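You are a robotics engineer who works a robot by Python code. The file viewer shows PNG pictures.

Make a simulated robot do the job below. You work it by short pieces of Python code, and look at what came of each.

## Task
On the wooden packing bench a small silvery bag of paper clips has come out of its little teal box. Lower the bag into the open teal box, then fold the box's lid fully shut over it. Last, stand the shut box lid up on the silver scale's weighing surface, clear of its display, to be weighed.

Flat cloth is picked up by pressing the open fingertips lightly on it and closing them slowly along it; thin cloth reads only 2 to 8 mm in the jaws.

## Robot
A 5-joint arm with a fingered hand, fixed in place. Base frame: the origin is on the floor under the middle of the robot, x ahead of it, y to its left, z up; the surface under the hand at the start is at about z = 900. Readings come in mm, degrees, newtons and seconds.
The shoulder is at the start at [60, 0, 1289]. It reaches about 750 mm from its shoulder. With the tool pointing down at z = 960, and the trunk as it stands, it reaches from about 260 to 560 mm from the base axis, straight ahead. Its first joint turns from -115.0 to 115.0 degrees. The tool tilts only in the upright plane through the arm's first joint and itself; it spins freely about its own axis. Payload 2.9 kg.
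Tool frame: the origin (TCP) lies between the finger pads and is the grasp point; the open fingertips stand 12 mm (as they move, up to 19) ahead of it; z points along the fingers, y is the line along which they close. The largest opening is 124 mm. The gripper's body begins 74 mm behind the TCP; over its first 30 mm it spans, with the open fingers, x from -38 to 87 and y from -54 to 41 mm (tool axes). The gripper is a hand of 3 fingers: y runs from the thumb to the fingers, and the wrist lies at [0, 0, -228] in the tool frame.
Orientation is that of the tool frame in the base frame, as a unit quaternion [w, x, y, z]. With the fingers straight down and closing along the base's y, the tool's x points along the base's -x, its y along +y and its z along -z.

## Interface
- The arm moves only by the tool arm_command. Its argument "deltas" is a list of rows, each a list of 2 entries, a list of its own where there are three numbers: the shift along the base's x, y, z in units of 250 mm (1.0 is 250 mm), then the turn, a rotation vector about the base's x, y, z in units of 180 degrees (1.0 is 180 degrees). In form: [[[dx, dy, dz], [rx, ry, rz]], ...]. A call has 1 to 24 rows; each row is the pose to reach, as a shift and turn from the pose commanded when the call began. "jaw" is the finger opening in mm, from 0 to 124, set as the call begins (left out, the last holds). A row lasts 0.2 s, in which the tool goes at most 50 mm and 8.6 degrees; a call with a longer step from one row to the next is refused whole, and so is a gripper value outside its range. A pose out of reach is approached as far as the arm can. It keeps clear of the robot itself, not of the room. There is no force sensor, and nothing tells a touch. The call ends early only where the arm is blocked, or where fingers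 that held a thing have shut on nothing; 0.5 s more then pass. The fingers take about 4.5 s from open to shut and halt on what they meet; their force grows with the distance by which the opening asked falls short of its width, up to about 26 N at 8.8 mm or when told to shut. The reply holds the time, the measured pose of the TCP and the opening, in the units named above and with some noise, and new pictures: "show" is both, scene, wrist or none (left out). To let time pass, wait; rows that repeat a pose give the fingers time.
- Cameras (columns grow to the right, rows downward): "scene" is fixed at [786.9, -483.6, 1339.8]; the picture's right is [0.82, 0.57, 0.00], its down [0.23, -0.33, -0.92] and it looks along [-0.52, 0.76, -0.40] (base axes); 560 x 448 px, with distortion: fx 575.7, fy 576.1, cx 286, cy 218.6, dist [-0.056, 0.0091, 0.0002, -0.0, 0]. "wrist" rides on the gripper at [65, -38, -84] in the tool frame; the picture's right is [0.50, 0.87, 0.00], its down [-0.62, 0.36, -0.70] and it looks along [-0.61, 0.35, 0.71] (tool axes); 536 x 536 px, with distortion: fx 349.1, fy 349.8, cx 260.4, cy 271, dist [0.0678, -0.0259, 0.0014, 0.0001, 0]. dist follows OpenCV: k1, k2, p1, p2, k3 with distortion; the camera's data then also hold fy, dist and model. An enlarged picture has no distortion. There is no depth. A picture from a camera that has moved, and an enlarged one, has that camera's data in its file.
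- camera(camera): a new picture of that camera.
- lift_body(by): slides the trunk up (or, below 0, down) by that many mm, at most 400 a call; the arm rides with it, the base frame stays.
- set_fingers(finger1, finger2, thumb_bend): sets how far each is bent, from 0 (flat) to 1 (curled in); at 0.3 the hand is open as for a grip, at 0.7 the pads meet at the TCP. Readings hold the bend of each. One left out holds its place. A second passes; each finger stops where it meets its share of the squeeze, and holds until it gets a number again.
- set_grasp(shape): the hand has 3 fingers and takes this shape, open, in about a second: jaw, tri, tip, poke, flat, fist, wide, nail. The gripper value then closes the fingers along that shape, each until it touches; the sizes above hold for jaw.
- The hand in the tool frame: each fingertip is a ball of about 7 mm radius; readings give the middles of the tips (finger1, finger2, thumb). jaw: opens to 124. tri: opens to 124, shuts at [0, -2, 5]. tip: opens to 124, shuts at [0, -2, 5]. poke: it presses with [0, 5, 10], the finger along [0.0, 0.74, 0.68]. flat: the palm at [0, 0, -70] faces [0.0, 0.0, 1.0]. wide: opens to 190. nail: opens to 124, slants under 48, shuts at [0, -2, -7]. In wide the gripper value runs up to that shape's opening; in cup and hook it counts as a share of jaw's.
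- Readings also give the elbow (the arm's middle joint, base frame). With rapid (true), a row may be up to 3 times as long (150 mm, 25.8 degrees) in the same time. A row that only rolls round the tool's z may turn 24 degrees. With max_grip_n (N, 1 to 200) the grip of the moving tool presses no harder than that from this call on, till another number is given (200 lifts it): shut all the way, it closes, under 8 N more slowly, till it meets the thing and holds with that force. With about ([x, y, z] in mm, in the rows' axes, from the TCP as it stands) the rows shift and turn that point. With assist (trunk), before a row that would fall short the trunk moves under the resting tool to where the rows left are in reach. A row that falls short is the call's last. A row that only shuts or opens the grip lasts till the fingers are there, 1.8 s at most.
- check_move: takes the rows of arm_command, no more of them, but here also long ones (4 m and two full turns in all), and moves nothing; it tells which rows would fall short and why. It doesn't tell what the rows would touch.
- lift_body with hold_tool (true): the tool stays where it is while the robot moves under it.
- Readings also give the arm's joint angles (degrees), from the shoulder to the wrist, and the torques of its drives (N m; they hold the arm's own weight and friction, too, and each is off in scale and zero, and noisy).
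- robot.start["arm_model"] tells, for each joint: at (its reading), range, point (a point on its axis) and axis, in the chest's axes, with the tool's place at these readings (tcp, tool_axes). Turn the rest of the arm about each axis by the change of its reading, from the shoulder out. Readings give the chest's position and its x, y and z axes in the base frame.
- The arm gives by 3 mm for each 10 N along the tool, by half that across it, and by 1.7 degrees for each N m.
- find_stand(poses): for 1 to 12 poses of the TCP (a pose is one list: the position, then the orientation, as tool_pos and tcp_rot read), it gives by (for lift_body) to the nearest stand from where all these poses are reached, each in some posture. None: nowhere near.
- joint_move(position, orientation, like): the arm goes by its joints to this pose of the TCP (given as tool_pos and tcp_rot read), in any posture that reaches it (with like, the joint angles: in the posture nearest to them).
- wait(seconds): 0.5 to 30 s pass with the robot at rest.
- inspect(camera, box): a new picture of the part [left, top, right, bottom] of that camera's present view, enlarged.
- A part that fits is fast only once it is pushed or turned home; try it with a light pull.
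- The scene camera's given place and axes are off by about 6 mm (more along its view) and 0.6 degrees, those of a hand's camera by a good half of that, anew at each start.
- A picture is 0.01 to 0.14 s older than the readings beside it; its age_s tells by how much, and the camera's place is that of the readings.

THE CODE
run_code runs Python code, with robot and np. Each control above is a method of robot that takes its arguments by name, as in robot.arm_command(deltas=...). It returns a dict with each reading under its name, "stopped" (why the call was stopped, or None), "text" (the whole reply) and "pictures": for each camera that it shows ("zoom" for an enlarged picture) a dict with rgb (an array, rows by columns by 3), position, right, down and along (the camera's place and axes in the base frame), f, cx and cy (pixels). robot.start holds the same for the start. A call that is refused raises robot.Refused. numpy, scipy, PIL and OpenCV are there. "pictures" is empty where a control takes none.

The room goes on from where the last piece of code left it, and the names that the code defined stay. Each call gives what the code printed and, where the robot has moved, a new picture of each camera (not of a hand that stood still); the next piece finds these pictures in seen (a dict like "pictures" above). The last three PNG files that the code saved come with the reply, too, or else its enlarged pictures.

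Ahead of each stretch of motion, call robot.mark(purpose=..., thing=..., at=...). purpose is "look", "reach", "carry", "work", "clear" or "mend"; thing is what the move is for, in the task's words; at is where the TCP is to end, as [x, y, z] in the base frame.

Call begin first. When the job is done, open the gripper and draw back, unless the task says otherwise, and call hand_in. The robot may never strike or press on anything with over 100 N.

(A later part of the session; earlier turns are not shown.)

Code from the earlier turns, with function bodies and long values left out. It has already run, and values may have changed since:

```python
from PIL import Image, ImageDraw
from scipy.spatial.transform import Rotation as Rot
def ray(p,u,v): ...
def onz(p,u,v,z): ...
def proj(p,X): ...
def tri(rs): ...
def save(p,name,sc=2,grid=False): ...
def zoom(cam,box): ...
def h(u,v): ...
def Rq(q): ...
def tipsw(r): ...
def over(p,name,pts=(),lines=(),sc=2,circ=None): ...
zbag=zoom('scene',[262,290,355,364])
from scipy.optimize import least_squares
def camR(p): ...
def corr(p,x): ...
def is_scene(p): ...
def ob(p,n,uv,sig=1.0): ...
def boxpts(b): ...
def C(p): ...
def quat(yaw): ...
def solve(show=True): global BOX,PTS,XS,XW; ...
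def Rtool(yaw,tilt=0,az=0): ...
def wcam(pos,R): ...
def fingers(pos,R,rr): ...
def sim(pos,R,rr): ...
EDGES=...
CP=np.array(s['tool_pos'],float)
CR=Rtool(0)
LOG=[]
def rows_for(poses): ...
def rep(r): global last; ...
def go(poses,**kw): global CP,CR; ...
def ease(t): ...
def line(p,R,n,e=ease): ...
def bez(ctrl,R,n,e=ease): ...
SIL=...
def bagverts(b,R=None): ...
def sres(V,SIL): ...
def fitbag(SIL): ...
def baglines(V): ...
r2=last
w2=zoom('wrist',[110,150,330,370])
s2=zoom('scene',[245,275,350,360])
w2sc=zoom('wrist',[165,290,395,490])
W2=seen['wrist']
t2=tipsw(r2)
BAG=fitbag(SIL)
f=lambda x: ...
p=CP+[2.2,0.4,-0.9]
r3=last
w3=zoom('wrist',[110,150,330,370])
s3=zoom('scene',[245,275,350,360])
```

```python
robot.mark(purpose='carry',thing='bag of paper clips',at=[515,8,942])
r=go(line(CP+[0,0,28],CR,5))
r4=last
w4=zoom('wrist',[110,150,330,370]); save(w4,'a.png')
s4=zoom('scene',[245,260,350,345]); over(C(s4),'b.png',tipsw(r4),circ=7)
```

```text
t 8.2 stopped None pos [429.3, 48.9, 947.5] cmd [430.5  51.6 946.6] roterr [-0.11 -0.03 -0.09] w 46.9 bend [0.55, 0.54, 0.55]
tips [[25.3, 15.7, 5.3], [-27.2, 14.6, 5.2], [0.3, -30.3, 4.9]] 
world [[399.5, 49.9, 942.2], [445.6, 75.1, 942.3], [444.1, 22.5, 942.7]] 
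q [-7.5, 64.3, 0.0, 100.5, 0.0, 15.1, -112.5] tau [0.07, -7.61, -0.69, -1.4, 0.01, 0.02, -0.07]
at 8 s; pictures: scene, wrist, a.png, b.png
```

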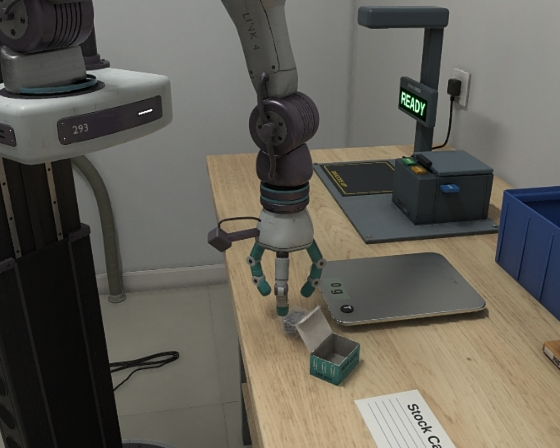

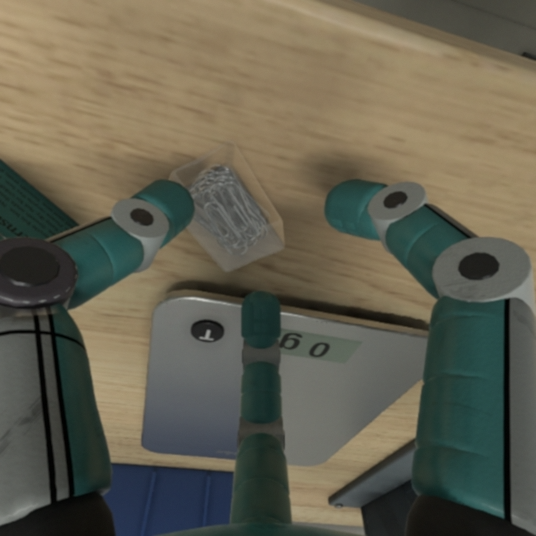

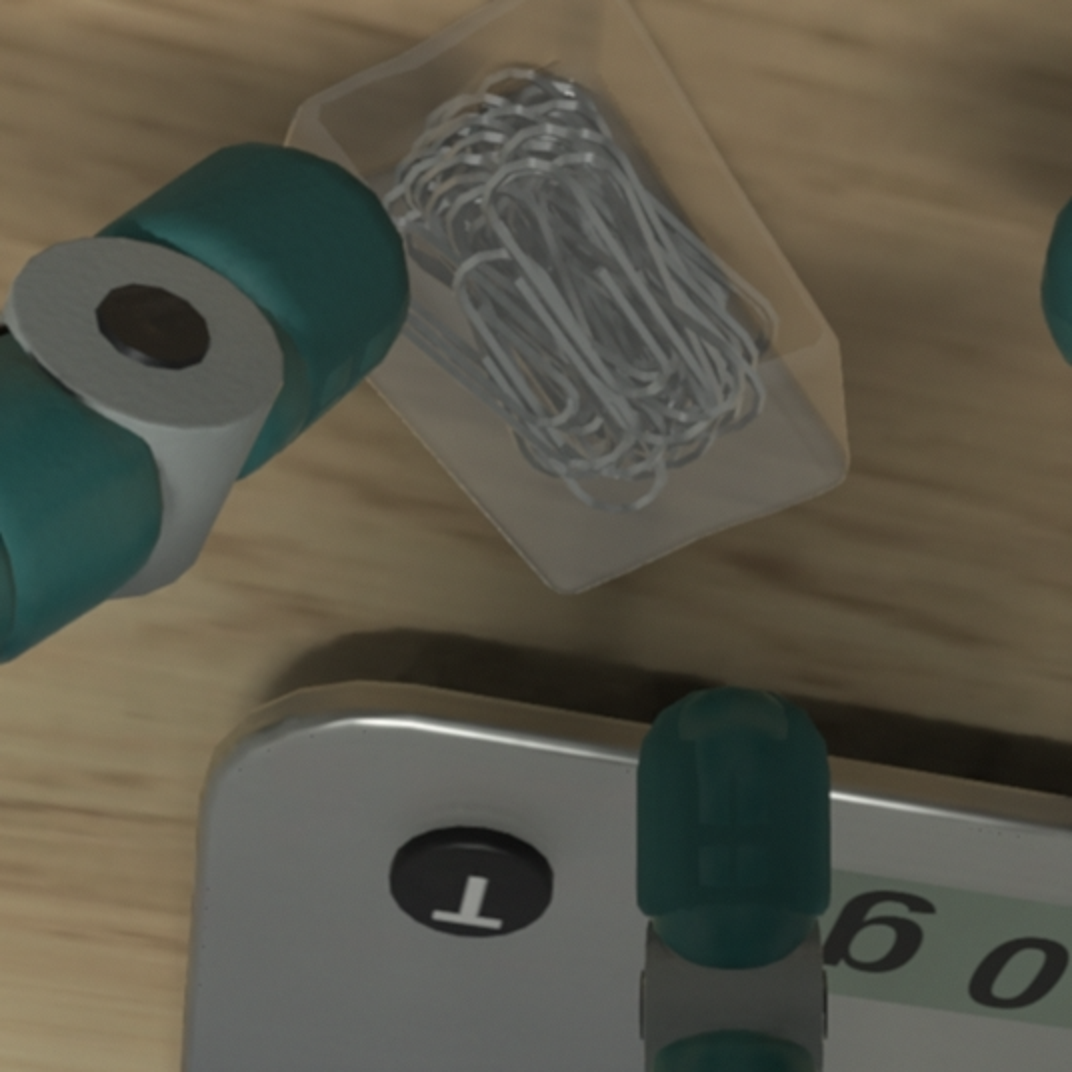

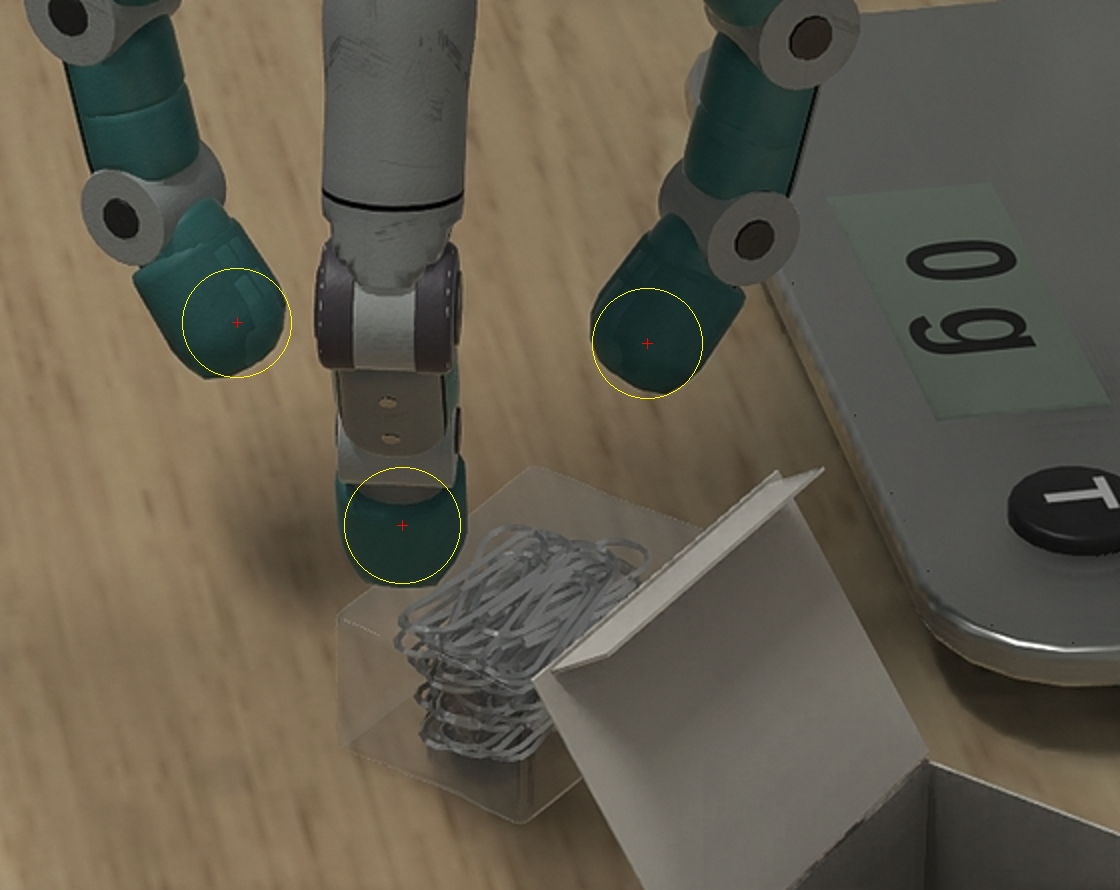

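```python
zbag2=zoom('scene',[262,290,355,364])
w4b=zoom('wrist',[155,135,300,280]); save(w4b,'a.png')
M=Image.new('RGB',(1400,800))
for i,p in enumerate([zbag,zbag2]):
    a=p['rgb'][85:305,80:310].astype(float); a=np.clip((a-40)*1.8,0,255).astype('uint8')
    M.paste(Image.fromarray(a).resize((690,660),Image.BICUBIC),(700*i,0))
M.save('b.png'); save(zbag2,'c.png')
print(r3['text'])
```

```text
clock: 6.9
tool_pos: [428.0, 50.2, 919.3]
tcp_rot: [0.0, -0.258, 0.966, -0.001]
width: 45.9
shape: jaw
bend: [0.55, 0.55, 0.55]
fingertips: [[24.2, 15.0, 4.8], [-26.1, 15.1, 4.8], [0.3, -30.3, 4.9]]
joint angles: [-7.7, 69.5, 0.0, 97.4, 0.0, 13.0, -112.3]
joint torques: [-0.04, -8.04, -0.74, -1.0, 0.0, -0.08, -0.04]
elbow: [345.7, 36.8, 1363.5]
joints allow a turn about the tool's z of: [280.0, -60.0]
trunk travel left (down, up): [-830.0, 160.0]
chest position: [1.1, 2.9, 1287.8]
chest axes: [[1.0, 0.0, -0.0011], [0.0, 1.0, -0.0014], [0.0011, 0.0014, 1.0]]
at 8 s; pictures: a.png, b.png, c.png
```

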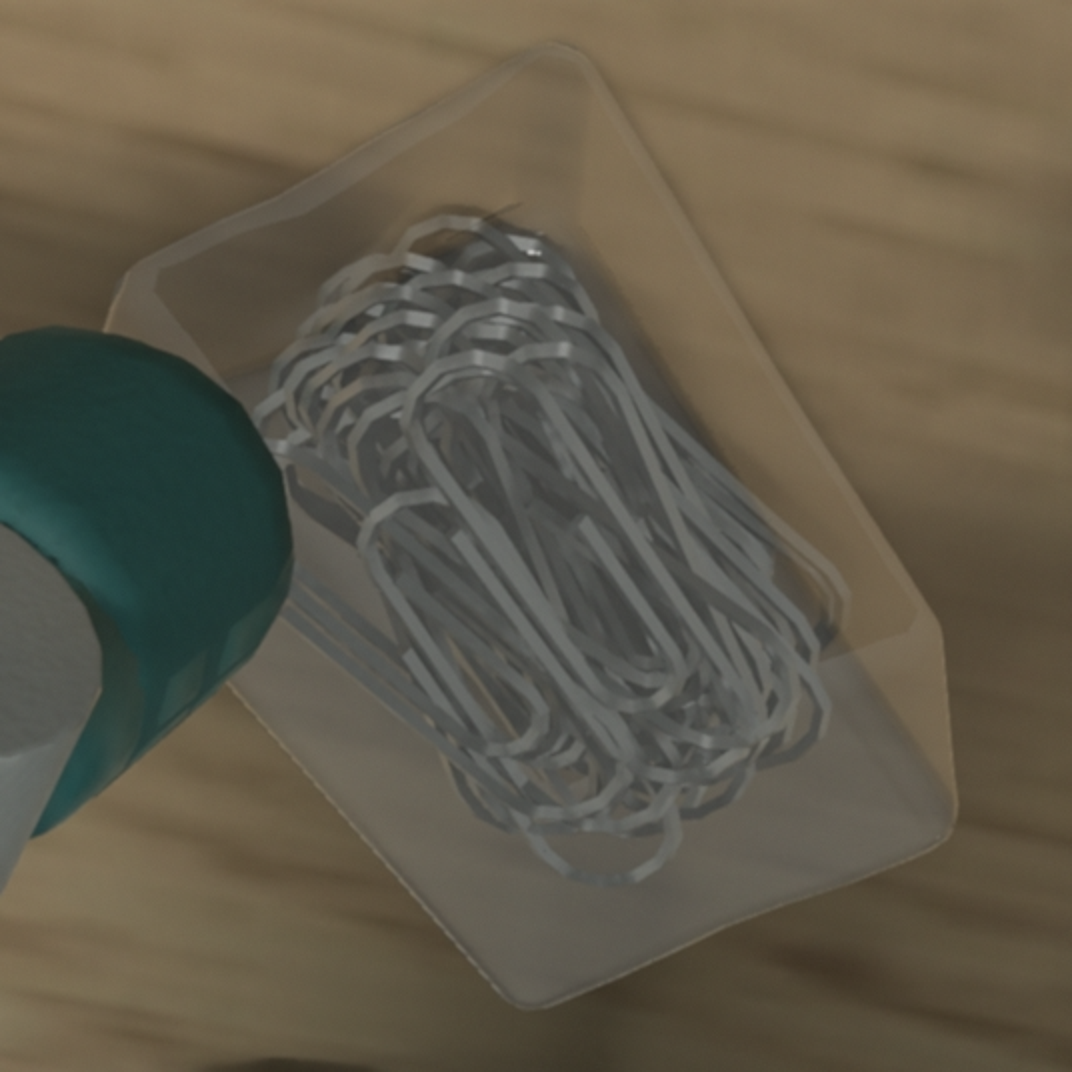

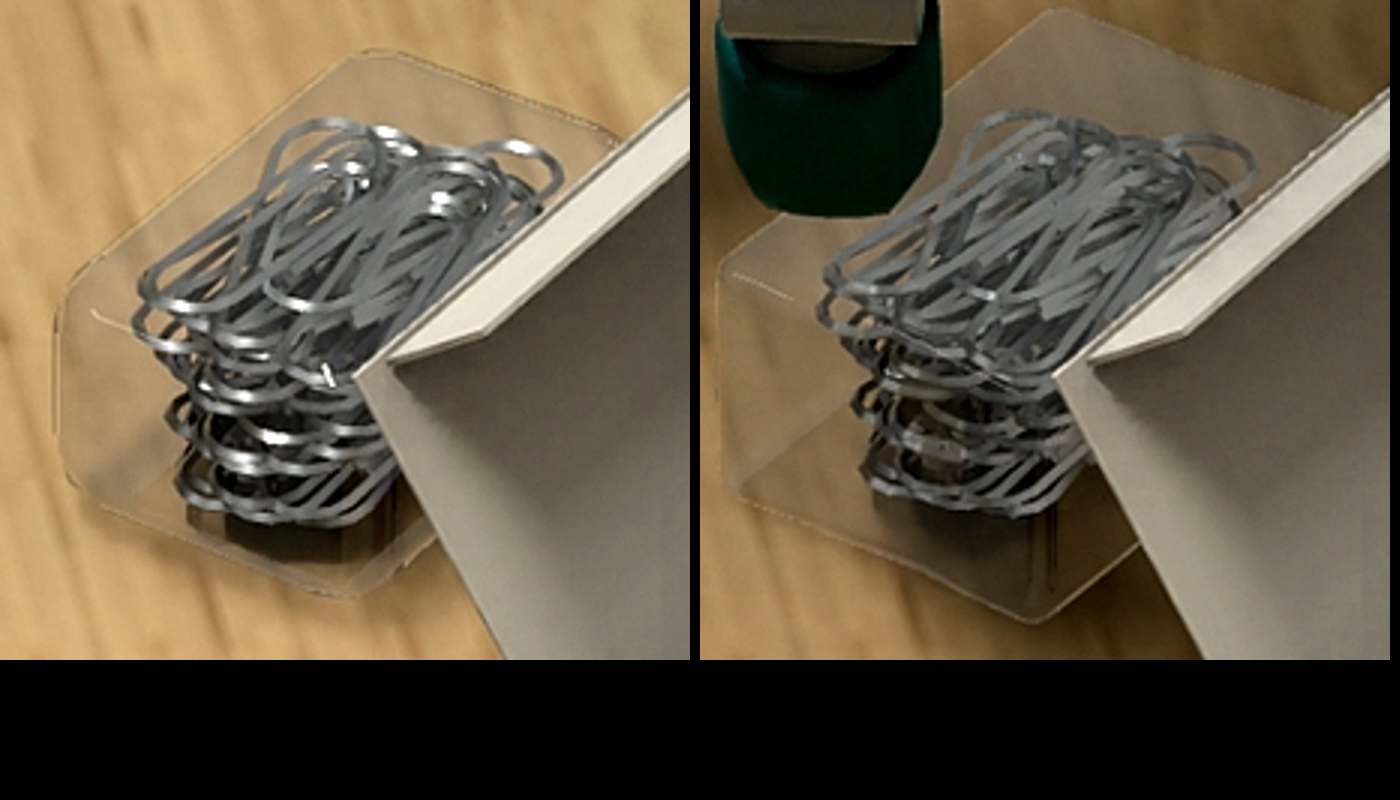

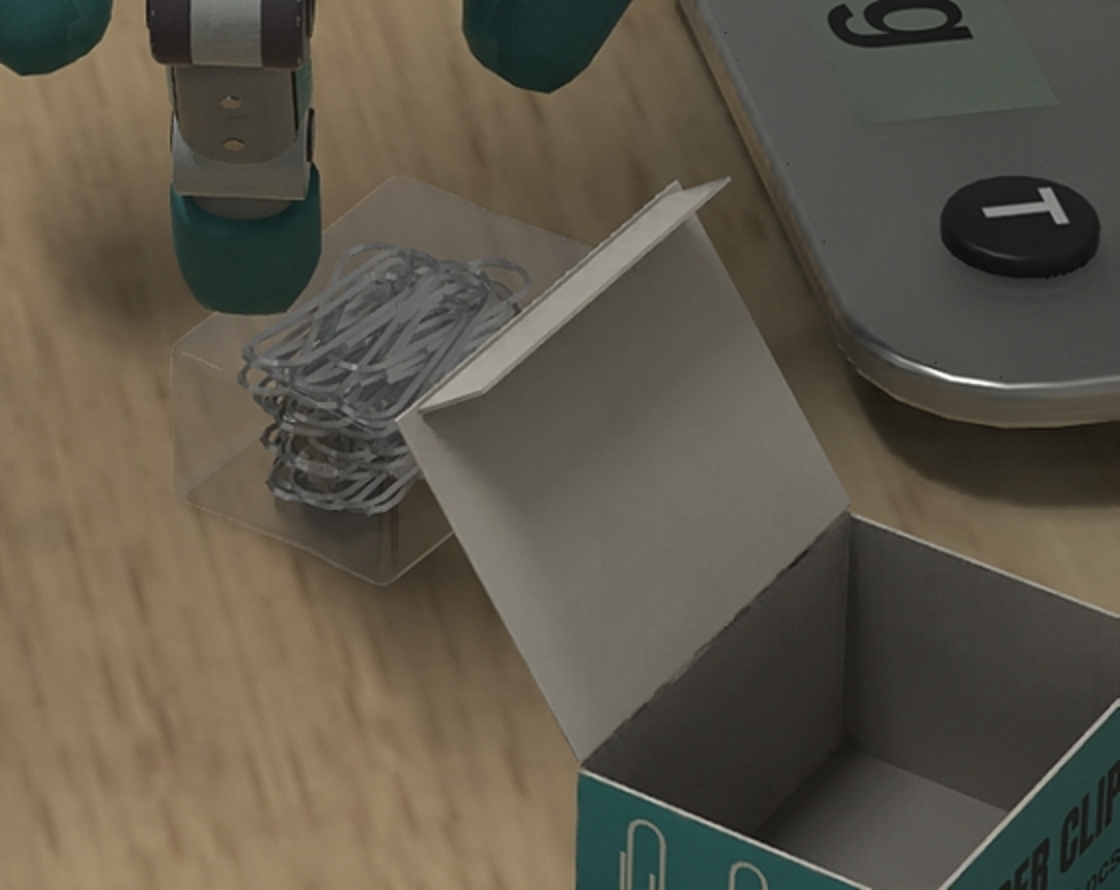

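```python
SIL2=[(w4b,[h(*p) for p in [(540,44),(565,42),(592,60),(938,615),(945,640),(957,810),(947,840),(545,1008),(515,1005),(232,688),(107,325),(125,277),(140,262)]]),
 (zbag2,[h(*p) for p in [(398,176),(325,228),(172,350),(175,490),(188,503),(382,585),(395,581),(450,538),(585,245)]])]
def sbox(b,R=None): return bagverts(np.r_[b[:7],1.2,1.0],R)
f=lambda b: np.array(sres(sbox(b),SIL2)+[(b[2]-BOX[2])*.5])
rr=least_squares(f,[444,50,900,0,30,44,20]); print(rr.x,np.sqrt(np.mean(rr.fun**2))); BAG2=rr.x
print(np.array([np.array(x['tool_pos']) for x in LOG]))
```

```text
[442.94  51.11 899.57  -1.02  29.63  44.21  19.61] 0.41059089771934987
[[ 424.5   50.8 1019.2]
 [ 425.7   49.6  918.9]
 [ 428.    50.2  919.3]
 [ 429.3   48.9  947.5]]
at 8 s; pictures: none, as the robot has not moved
```

```python
robot.mark(purpose='mend',thing='bag of paper clips',at=[427.5,50.6,916])
tgt=np.array([429.6,52.4,915.8])
r=go([(CP+(tgt-CP)*u,CR) for u in (0.02,0.07,0.17,0.34,0.58,0.8,0.94,1)],jaw=72,max_grip_n=9)
r=robot.set_fingers(finger2=0.595,thumb_bend=0.595); rep(r)
r5=last
w5=zoom('wrist',[110,150,330,370]); over(C(w5),'a.png',tipsw(r5),circ=7)
s5=zoom('scene',[245,275,350,360]); over(C(s5),'b.png',tipsw(r5),circ=7)
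```

```text
t 10.6 stopped None pos [427.4, 49.9, 916.1] cmd [429.6  52.4 915.8] roterr [-0.11 -0.03 -0.09] w 71.8 bend [0.47, 0.47, 0.47]
tips [[37.2, 21.2, 4.8], [-36.0, 21.4, 4.9], [-0.2, -42.2, 5.2]] 
world [[384.6, 49.7, 911.3], [447.9, 86.4, 911.1], [448.6, 13.4, 911.0]] 
q [-7.7, 70.0, 0.0, 97.4, 0.0, 12.5, -112.2] tau [-0.26, -7.55, -0.58, -1.2, 0.04, -0.15, -0.03]
t 11.8 stopped None pos [427.5, 49.9, 916.2] cmd [429.6  52.4 915.8] roterr [-0.11 -0.03 -0.09] w 43.8 bend [0.47, 0.56, 0.59]
tips [[37.2, 21.2, 4.8], [-24.3, 13.4, 5.9], [-0.3, -25.2, 5.3]] 
world [[384.7, 49.7, 911.4], [441.9, 73.6, 910.3], [440.3, 28.2, 910.9]] 
q [-7.7, 70.0, 0.0, 97.4, 0.0, 12.5, -112.2] tau [-0.25, -7.69, -0.79, -0.93, 0.02, -0.03, -0.03]
at 12 s; pictures: scene, wrist, a.png, b.png
```

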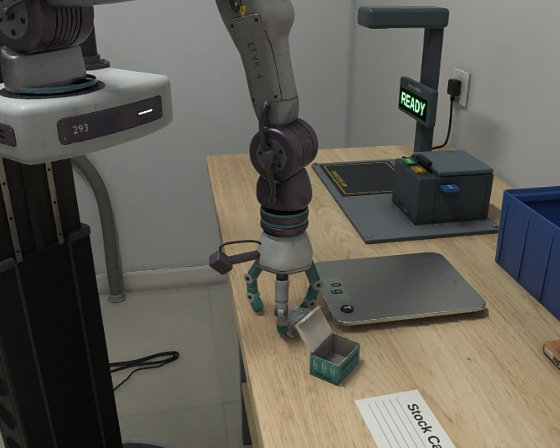

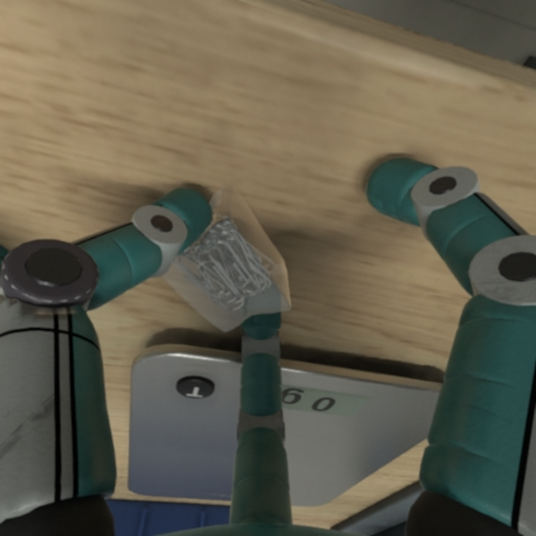

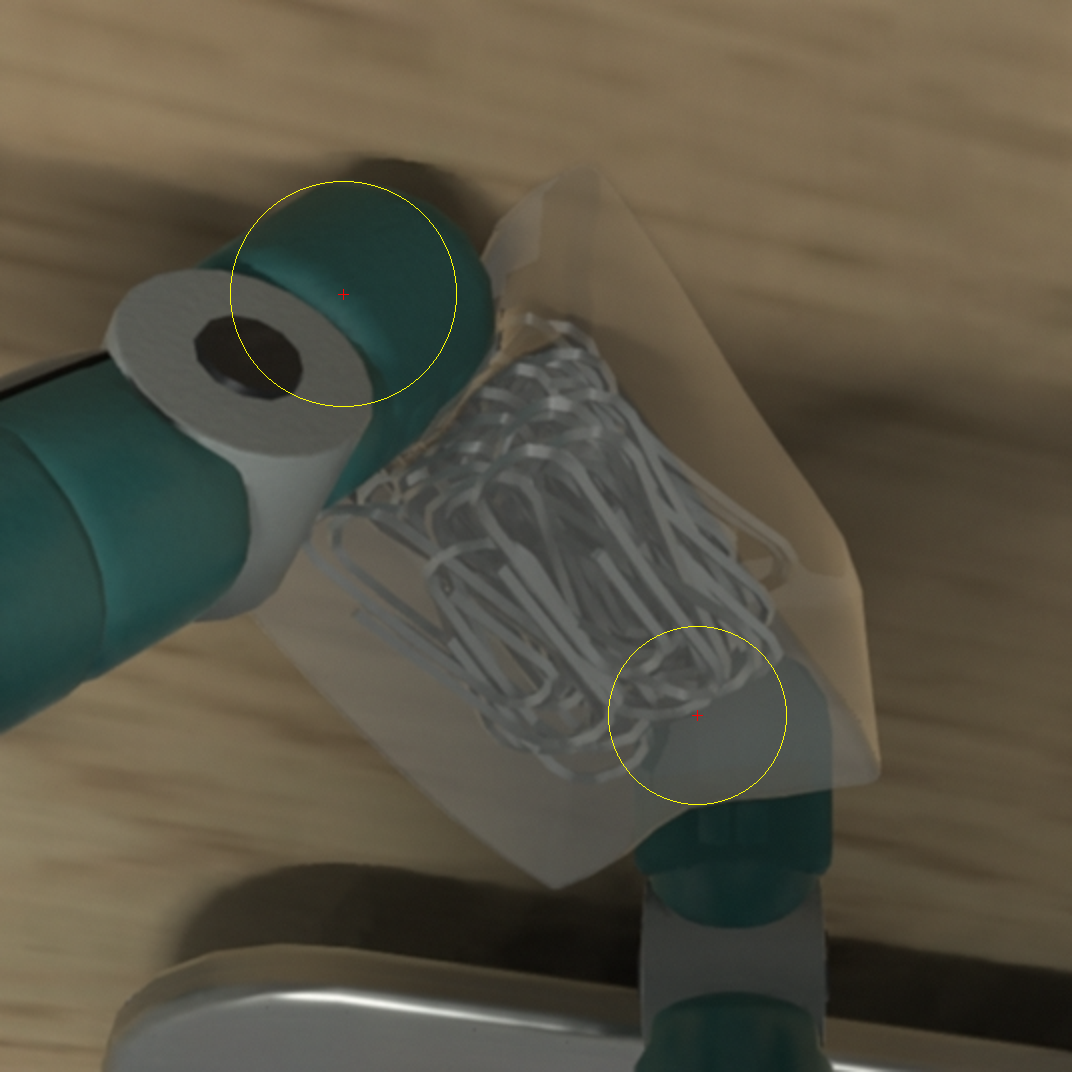

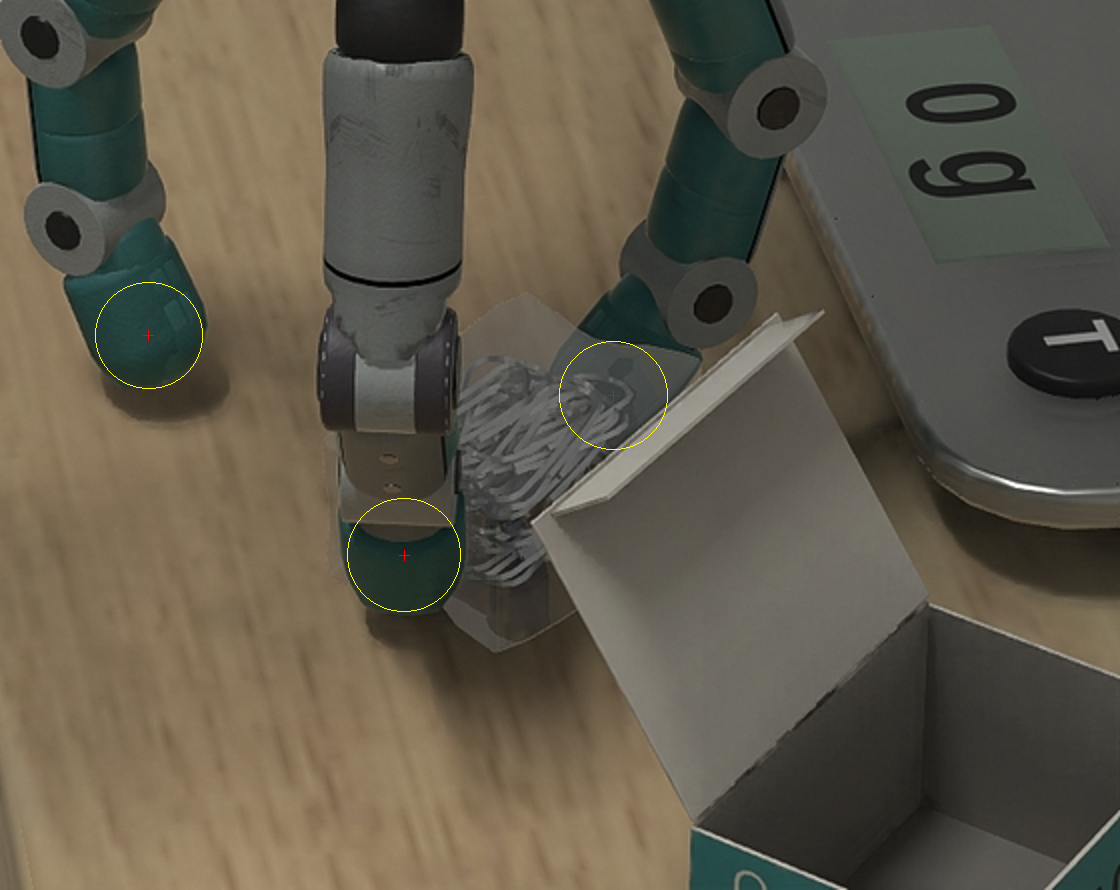

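```python
robot.mark(purpose='carry',thing='bag of paper clips',at=[517,8,942])
r=go(line(CP+[0,0,35],CR,6))
r6=last
w6=zoom('wrist',[120,150,340,370]); save(w6,'a.png')
s6=zoom('scene',[245,255,350,340]); save(s6,'b.png')
```

```text
t 13.4 stopped None pos [426.1, 51.1, 951.4] cmd [429.6  52.4 950.8] roterr [-0.11 -0.03 -0.09] w 43.8 bend [0.47, 0.58, 0.59]
tips [[37.2, 21.2, 4.8], [-22.4, 12.1, 4.8], [-0.3, -25.2, 5.3]] 
world [[383.3, 50.9, 946.6], [439.5, 72.7, 946.6], [438.9, 29.4, 946.1]] 
q [-7.8, 63.6, 0.0, 101.2, 0.0, 15.1, -112.2] tau [0.22, -7.27, -0.7, -1.35, -0.01, 0.04, -0.06]
at 13 s; pictures: scene, wrist, a.png, b.png
```

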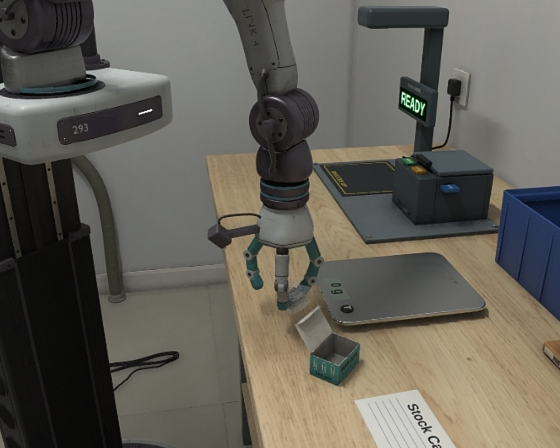

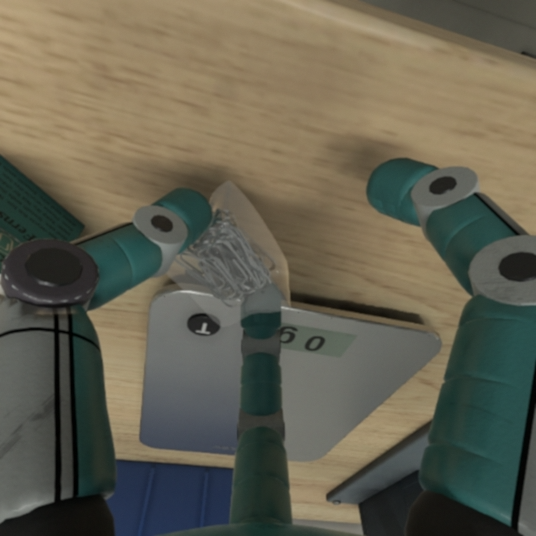

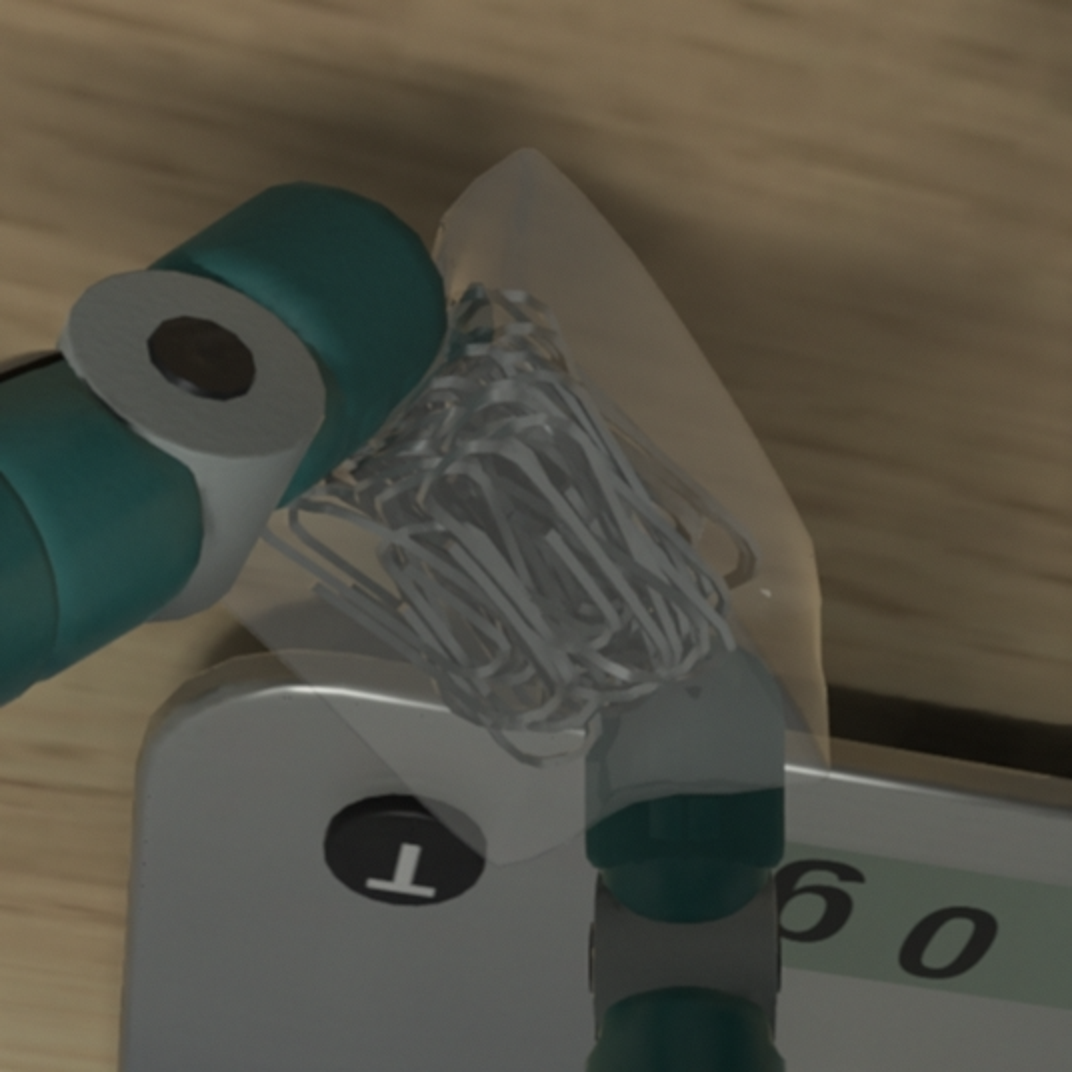

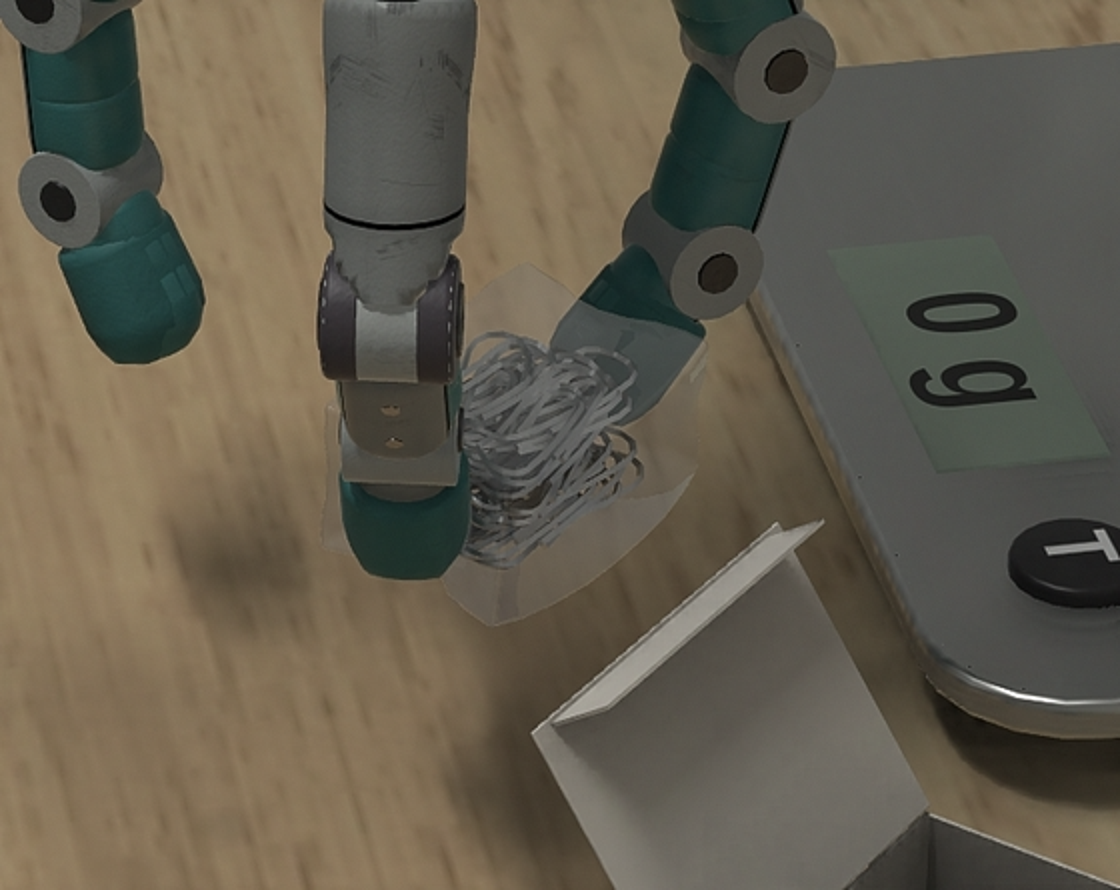

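```python
tp=np.array(r6['tool_pos'])
for n,a,b in [('t-+',(528,263),(830,775)),('b--',(323,547),(528,148)),('t++',(707,343),(503,865)),('t--',(328,408),(515,290))]:
    X,e=tri([ray(C(s6),*h(*a)),ray(C(w6),*h(*b))]); print(n,X,X-tp,np.round(e,2))
for z in (935,936,937):
    print(z,'b+-',onz(C(s6),*h(493,626),z)-tp,'b++',onz(C(s6),*h(694,478),z)-tp,'mid+',onz(C(s6),*h(610,570),z)-tp,'b-+',onz(C(w6),*h(815,565),z)-tp,'mid-',onz(C(w6),*h(660,300),z)-tp)
SIL6=[(s6,[h(*p) for p in [(528,263),(328,408),(323,547),(493,626),(694,478),(707,343),(610,570),(480,295)]]),(w6,[h(*p) for p in [(528,148),(660,300),(815,565),(830,775),(503,865),(230,605),(350,730)]])]
def pose_bag(x): return sbox(np.r_[x[:3],0,x[6:9]],Rot.from_rotvec(np.radians(x[3:6])))
rr=least_squares(lambda x:np.array(sres(pose_bag(x),SIL6)),[440,51,936,0,0,0,30,44,20]); print(rr.x,rr.x[:3]-tp,np.sqrt(np.mean(rr.fun**2)))
```

```text
t-+ [427.26  75.04 955.41] [ 1.16 23.94  4.01] [0.25 0.25]
b-- [425.72  31.4  935.42] [ -0.38 -19.7  -15.98] [0.36 0.36]
t++ [454.99  73.92 953.59] [28.89 22.82  2.19] [0.12 0.12]
t-- [425.23  31.61 953.96] [ -0.87 -19.49   2.56] [1.79 1.79]
935 b+- [ 26.39 -21.36 -16.4 ] b++ [ 28.72  20.72 -16.4 ] mid+ [ 31.41  -3.01 -16.4 ] b-+ [  0.4   22.41 -16.4 ] mid- [ -1.83  -5.49 -16.4 ]
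936 b+- [ 27.23 -22.62 -15.4 ] b++ [ 29.56  19.35 -15.4 ] mid+ [ 32.24  -4.31 -15.4 ] b-+ [  0.01  21.54 -15.4 ] mid- [ -2.19  -6.08 -15.4 ]
937 b+- [ 28.07 -23.88 -14.4 ] b++ [ 30.39  17.99 -14.4 ] mid+ [ 33.07  -5.62 -14.4 ] b-+ [ -0.37  20.66 -14.4 ] mid- [ -2.55  -6.67 -14.4 ]
[439.65  53.17 930.56  -3.86  -0.95  -2.62  28.04  42.39  25.68] [ 13.55   2.07 -20.84] 0.40352087463749275
at 13 s; pictures: none, as the robot has not moved
```

```python
from scipy.interpolate import PchipInterpolator
def spline(pts,R,n,e=ease):
    P=np.array([CP]+[np.array(p,float) for p in pts]); d=np.r_[0,np.cumsum(np.linalg.norm(np.diff(P,axis=0),axis=1))]
    f=PchipInterpolator(d/d[-1],P); dv=(R*CR.inv()).as_rotvec()
    return [(f(e(t)),Rot.from_rotvec(dv*e(t))*CR) for t in np.arange(1,n+1)/n]
OFF=np.array([2.3,1.9,-0.3])
P=spline([np.array(p)+OFF for p in [(433,47,977),(456,33,995),(488,15,998),(509,7,987),(515,6.3,970),(515.5,6.3,954)]],Rtool(32),15)
print(np.array([p for p,_ in P]))
robot.mark(purpose='carry',thing='bag of paper clips',at=[515.5,6.3,939])
r=go(P)
r7=last
w7=zoom('wrist',[110,120,360,370]); save(w7,'a.png')
s7=zoom('scene',[280,295,385,388]); save(s7,'b.png')
over(C(w7),'c.png',lines=[[boxpts(BOX)[k] for k in L] for L in EDGES])
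```

```text
[[429.65  52.37 953.06]
 [430.21  52.02 959.21]
 [432.07  50.88 967.88]
 [435.45  48.81 977.02]
 [442.84  44.25 986.24]
 [454.61  37.09 993.64]
 [467.1   29.63 996.08]
 [480.88  21.62 997.41]
 [494.36  15.11 997.17]
 [507.46   9.91 990.51]
 [514.38   8.5  981.16]
 [517.29   8.2  969.81]
 [517.68   8.2  961.34]
 [517.79   8.2  955.72]
 [517.8    8.2  953.7 ]]
t 16.7 stopped None pos [516.5, 7.6, 952.7] cmd [517.8   8.2 953.7] roterr [-0.14  0.08  0.16] w 43.8 bend [0.47, 0.58, 0.59]
tips [[37.2, 21.2, 4.8], [-22.4, 12.1, 4.8], [-0.3, -25.2, 5.3]] 
world [[473.7, 5.7, 948.0], [529.0, 29.8, 947.8], [530.2, -13.6, 947.4]] 
q [-0.7, 73.3, 0.0, 69.0, 0.0, 37.7, -121.3] tau [-0.31, -9.22, -0.43, -1.76, -0.02, -0.16, -0.03]
at 17 s; pictures: scene, wrist, a.png, b.png, c.png
```

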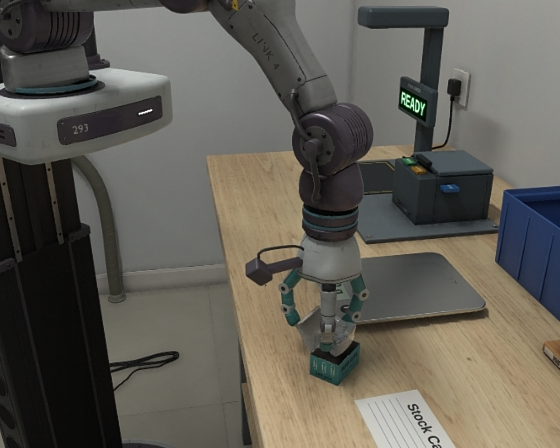

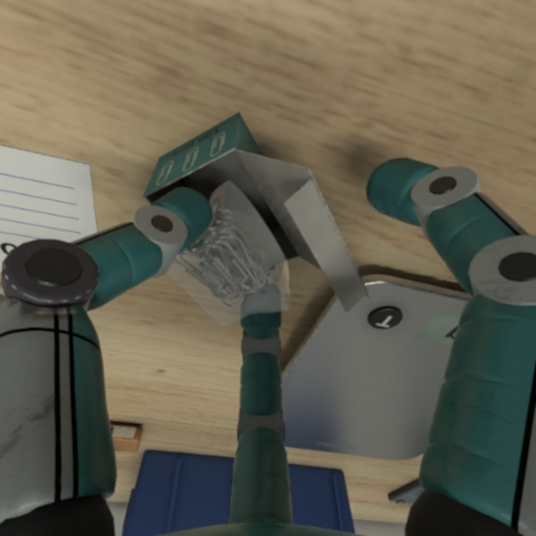

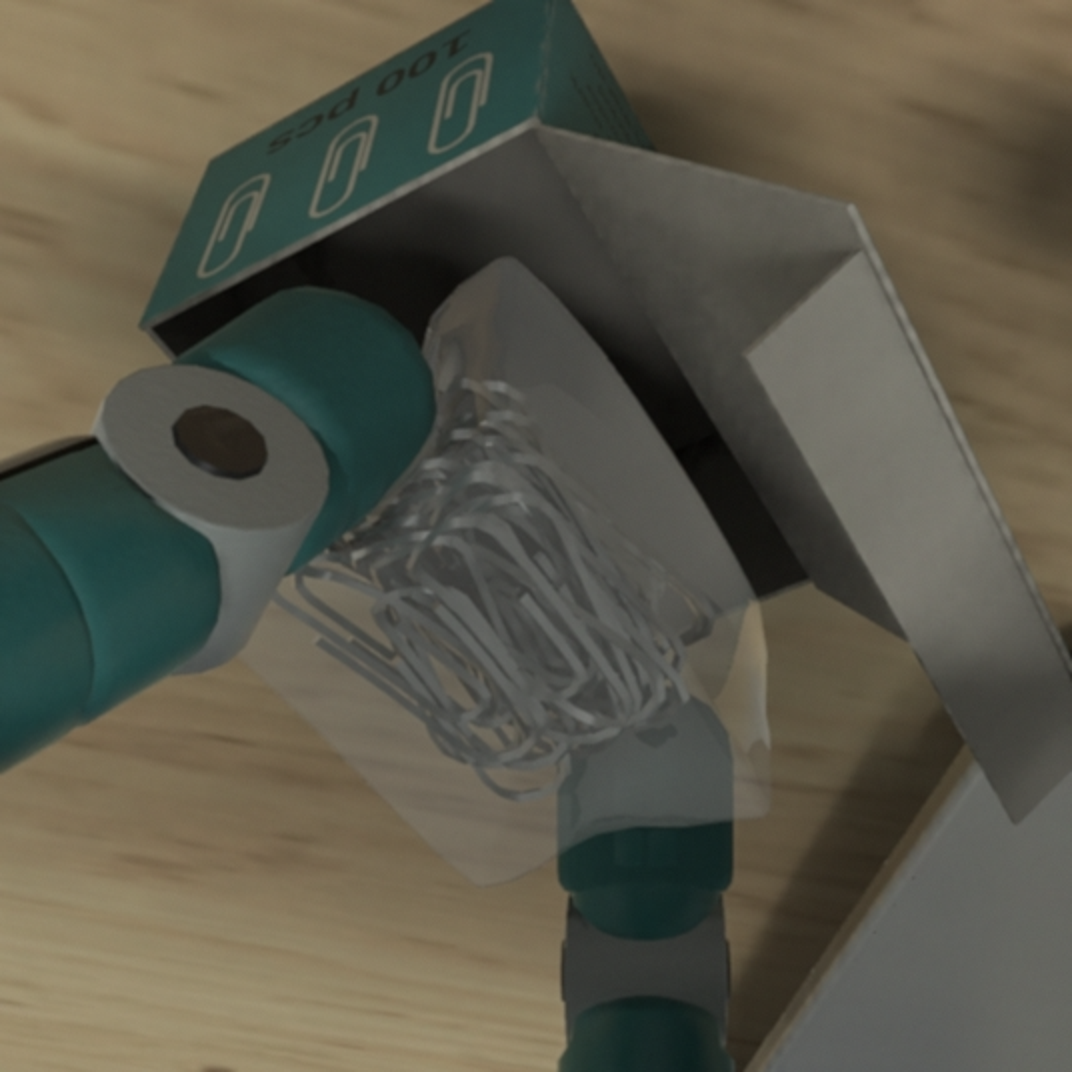

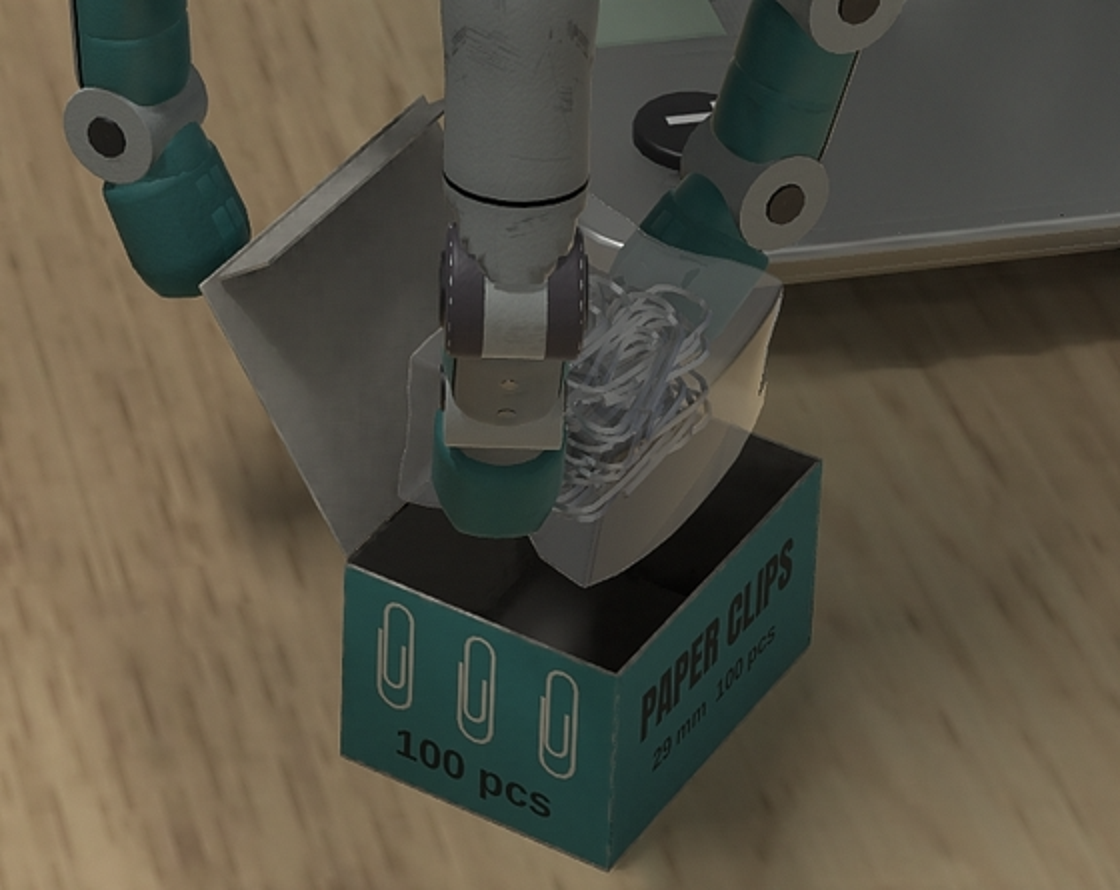

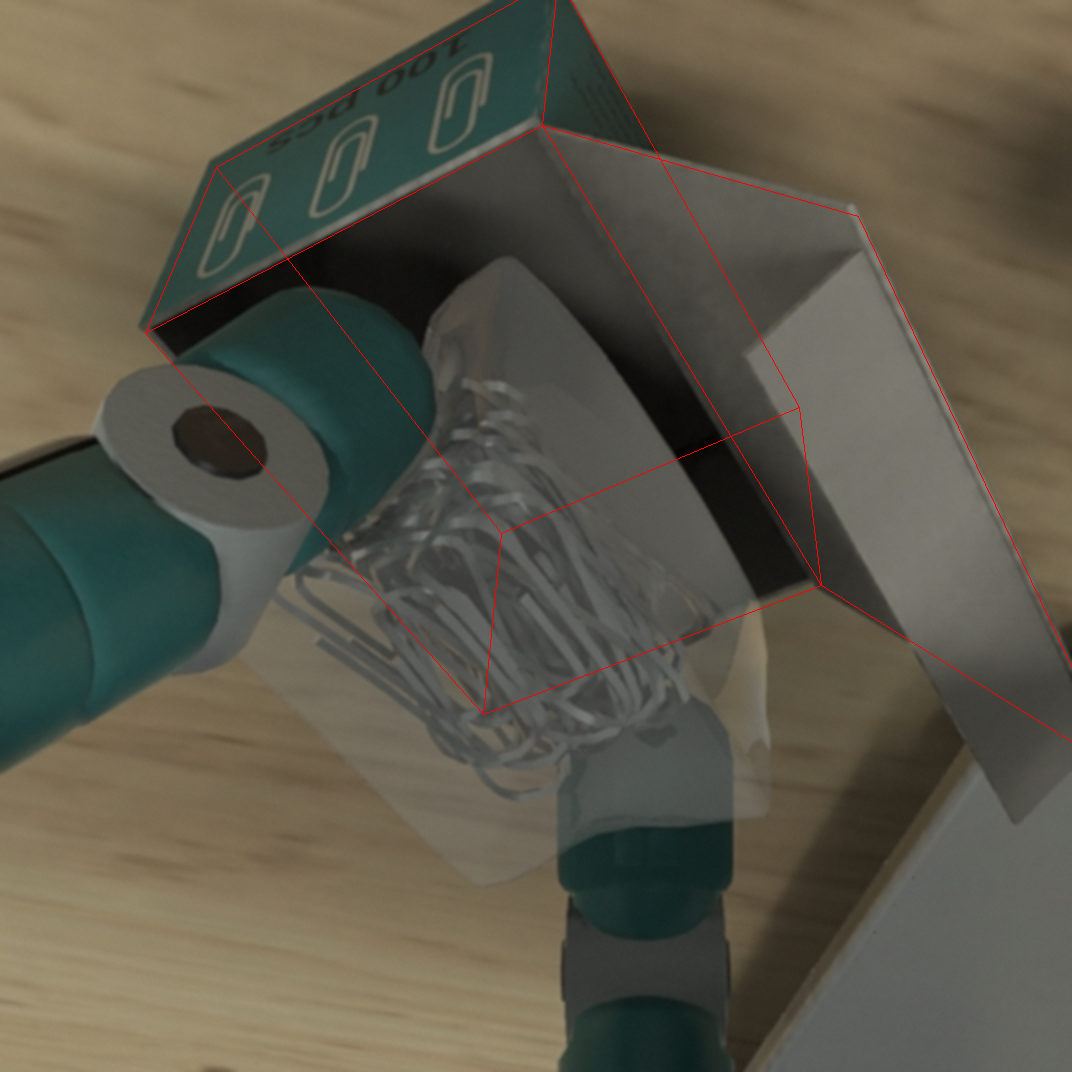

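```python
def shifted(p,d):
    q=C(p); q['position']=q['position']+d; return q
bp=boxpts(BOX)
o7={'t--':(537,121),'t+-':(138,326),'b+-':(210,160),'t-+':(816,582),'l-':(855,204)}
rr=least_squares(lambda d:np.concatenate([proj(shifted(w7,d),bp[k])[0]-h(*uv) for k,uv in o7.items()]+[d*1.0]),np.zeros(3)); d7=rr.x; print(d7,rr.fun)
tp=np.array(r7['tool_pos'])+d7; print('tcp',tp)
bc=np.array([BOX[0],BOX[1],BOX[2]+BOX[6]])
for n,a,b in [('b--',(399,498),(508,257)),('t++',(783,288),(483,888)),('t--',(412,353),(490,385))]:
    X,e=tri([ray(C(s7),*h(*a)),ray(shifted(w7,d7),*h(*b))]); print(n,X-bc,np.round(e,2))
for z in (935.5,936.5,937.5):
    print(z,'b+-',onz(C(s7),*h(586,587),z)-bc,'b++',onz(C(s7),*h(762,410),z)-bc,'mid+',onz(C(s7),*h(685,522),z)-bc,'b-+',onz(shifted(w7,d7),*h(762,615),z)-bc,'mid-',onz(shifted(w7,d7),*h(650,420),z)-bc)
print('tuck',tri([ray(C(s7),*h(268,267)),ray(shifted(w7,d7),*h(743,355))]),tri([ray(C(s7),*h(218,281)),ray(shifted(w7,d7),*h(860,250))]))
print(bp)
```

```text
[ 0.01  0.81 -0.18] [ 0.14 -1.88  0.09  0.6   0.17  0.63  1.33 -0.4  -0.97  0.89  0.01  0.81
 -0.18]
tcp [516.51   8.41 952.52]
b-- [-14.28 -21.35   9.05] [0.09 0.09]
t++ [14.01 22.33 25.89] [0.38 0.38]
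t-- [-14.46 -21.5   28.6 ] [1.76 1.76]
935.5 b+- [ 11.39 -20.72   6.45] b++ [11.91 22.42  6.45] mid+ [15.01 -3.02  6.45] b-+ [-14.59  21.6    6.45] mid- [-15.7   -2.19   6.45]
936.5 b+- [ 12.01 -21.87   7.45] b++ [12.53 21.16  7.45] mid+ [15.62 -4.22  7.45] b-+ [-14.94  20.72   7.45] mid- [-16.03  -2.83   7.45]
937.5 b+- [ 12.63 -23.03   8.45] b++ [13.15 19.89  8.45] mid+ [16.24 -5.42  8.45] b-+ [-15.28  19.84   8.45] mid- [-16.36  -3.47   8.45]
tuck (array([497.9 , -15.45, 965.55]), [0.21959603848872952, 0.21959603848859258]) (array([490.56, -15.35, 960.55]), [0.10244825565220016, 0.10244825565212262])
{'t--': array([511.3 , -18.23, 929.05]), 't+-': array([549.11, -18.19, 929.05]), 't++': array([549.07,  33.47, 929.05]), 't-+': array([511.25,  33.43, 929.05]), 'b--': array([511.3 , -18.23, 900.23]), 'b+-': array([549.11, -18.19, 900.23]), 'b++': array([549.07,  33.47, 900.23]), 'b-+': array([511.25,  33.43, 900.23]), 'l-': array([489.86, -18.24, 961.21]), 'l+': array([489.82,  33.41, 961.21])}
at 17 s; pictures: none, as the robot has not moved
```

```python
robot.mark(purpose='carry',thing='bag of paper clips',at=[517,8,942])
r=go(line(CP+[0.5,0.3,-10.7],CR,5))
r8=last
w8=zoom('wrist',[110,120,360,370]); save(w8,'a.png')
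s8=zoom('scene',[280,295,385,388]); over(C(s8),'b.png',pts=list(bp.values()))
```

```text
t 18.0 stopped None pos [516.5, 8.0, 943.1] cmd [518.3   8.5 943. ] roterr [-0.14  0.08  0.16] w 43.8 bend [0.47, 0.58, 0.59]
tips [[37.2, 21.2, 4.8], [-22.4, 12.1, 4.8], [-0.3, -25.2, 5.3]] 
world [[473.7, 6.1, 938.4], [529.0, 30.2, 938.2], [530.2, -13.2, 937.8]] 
q [-0.8, 75.0, 0.0, 67.9, 0.0, 37.1, -121.2] tau [0.14, -9.21, -0.71, -1.75, 0.02, -0.15, -0.05]
at 18 s; pictures: scene, wrist, a.png, b.png
```

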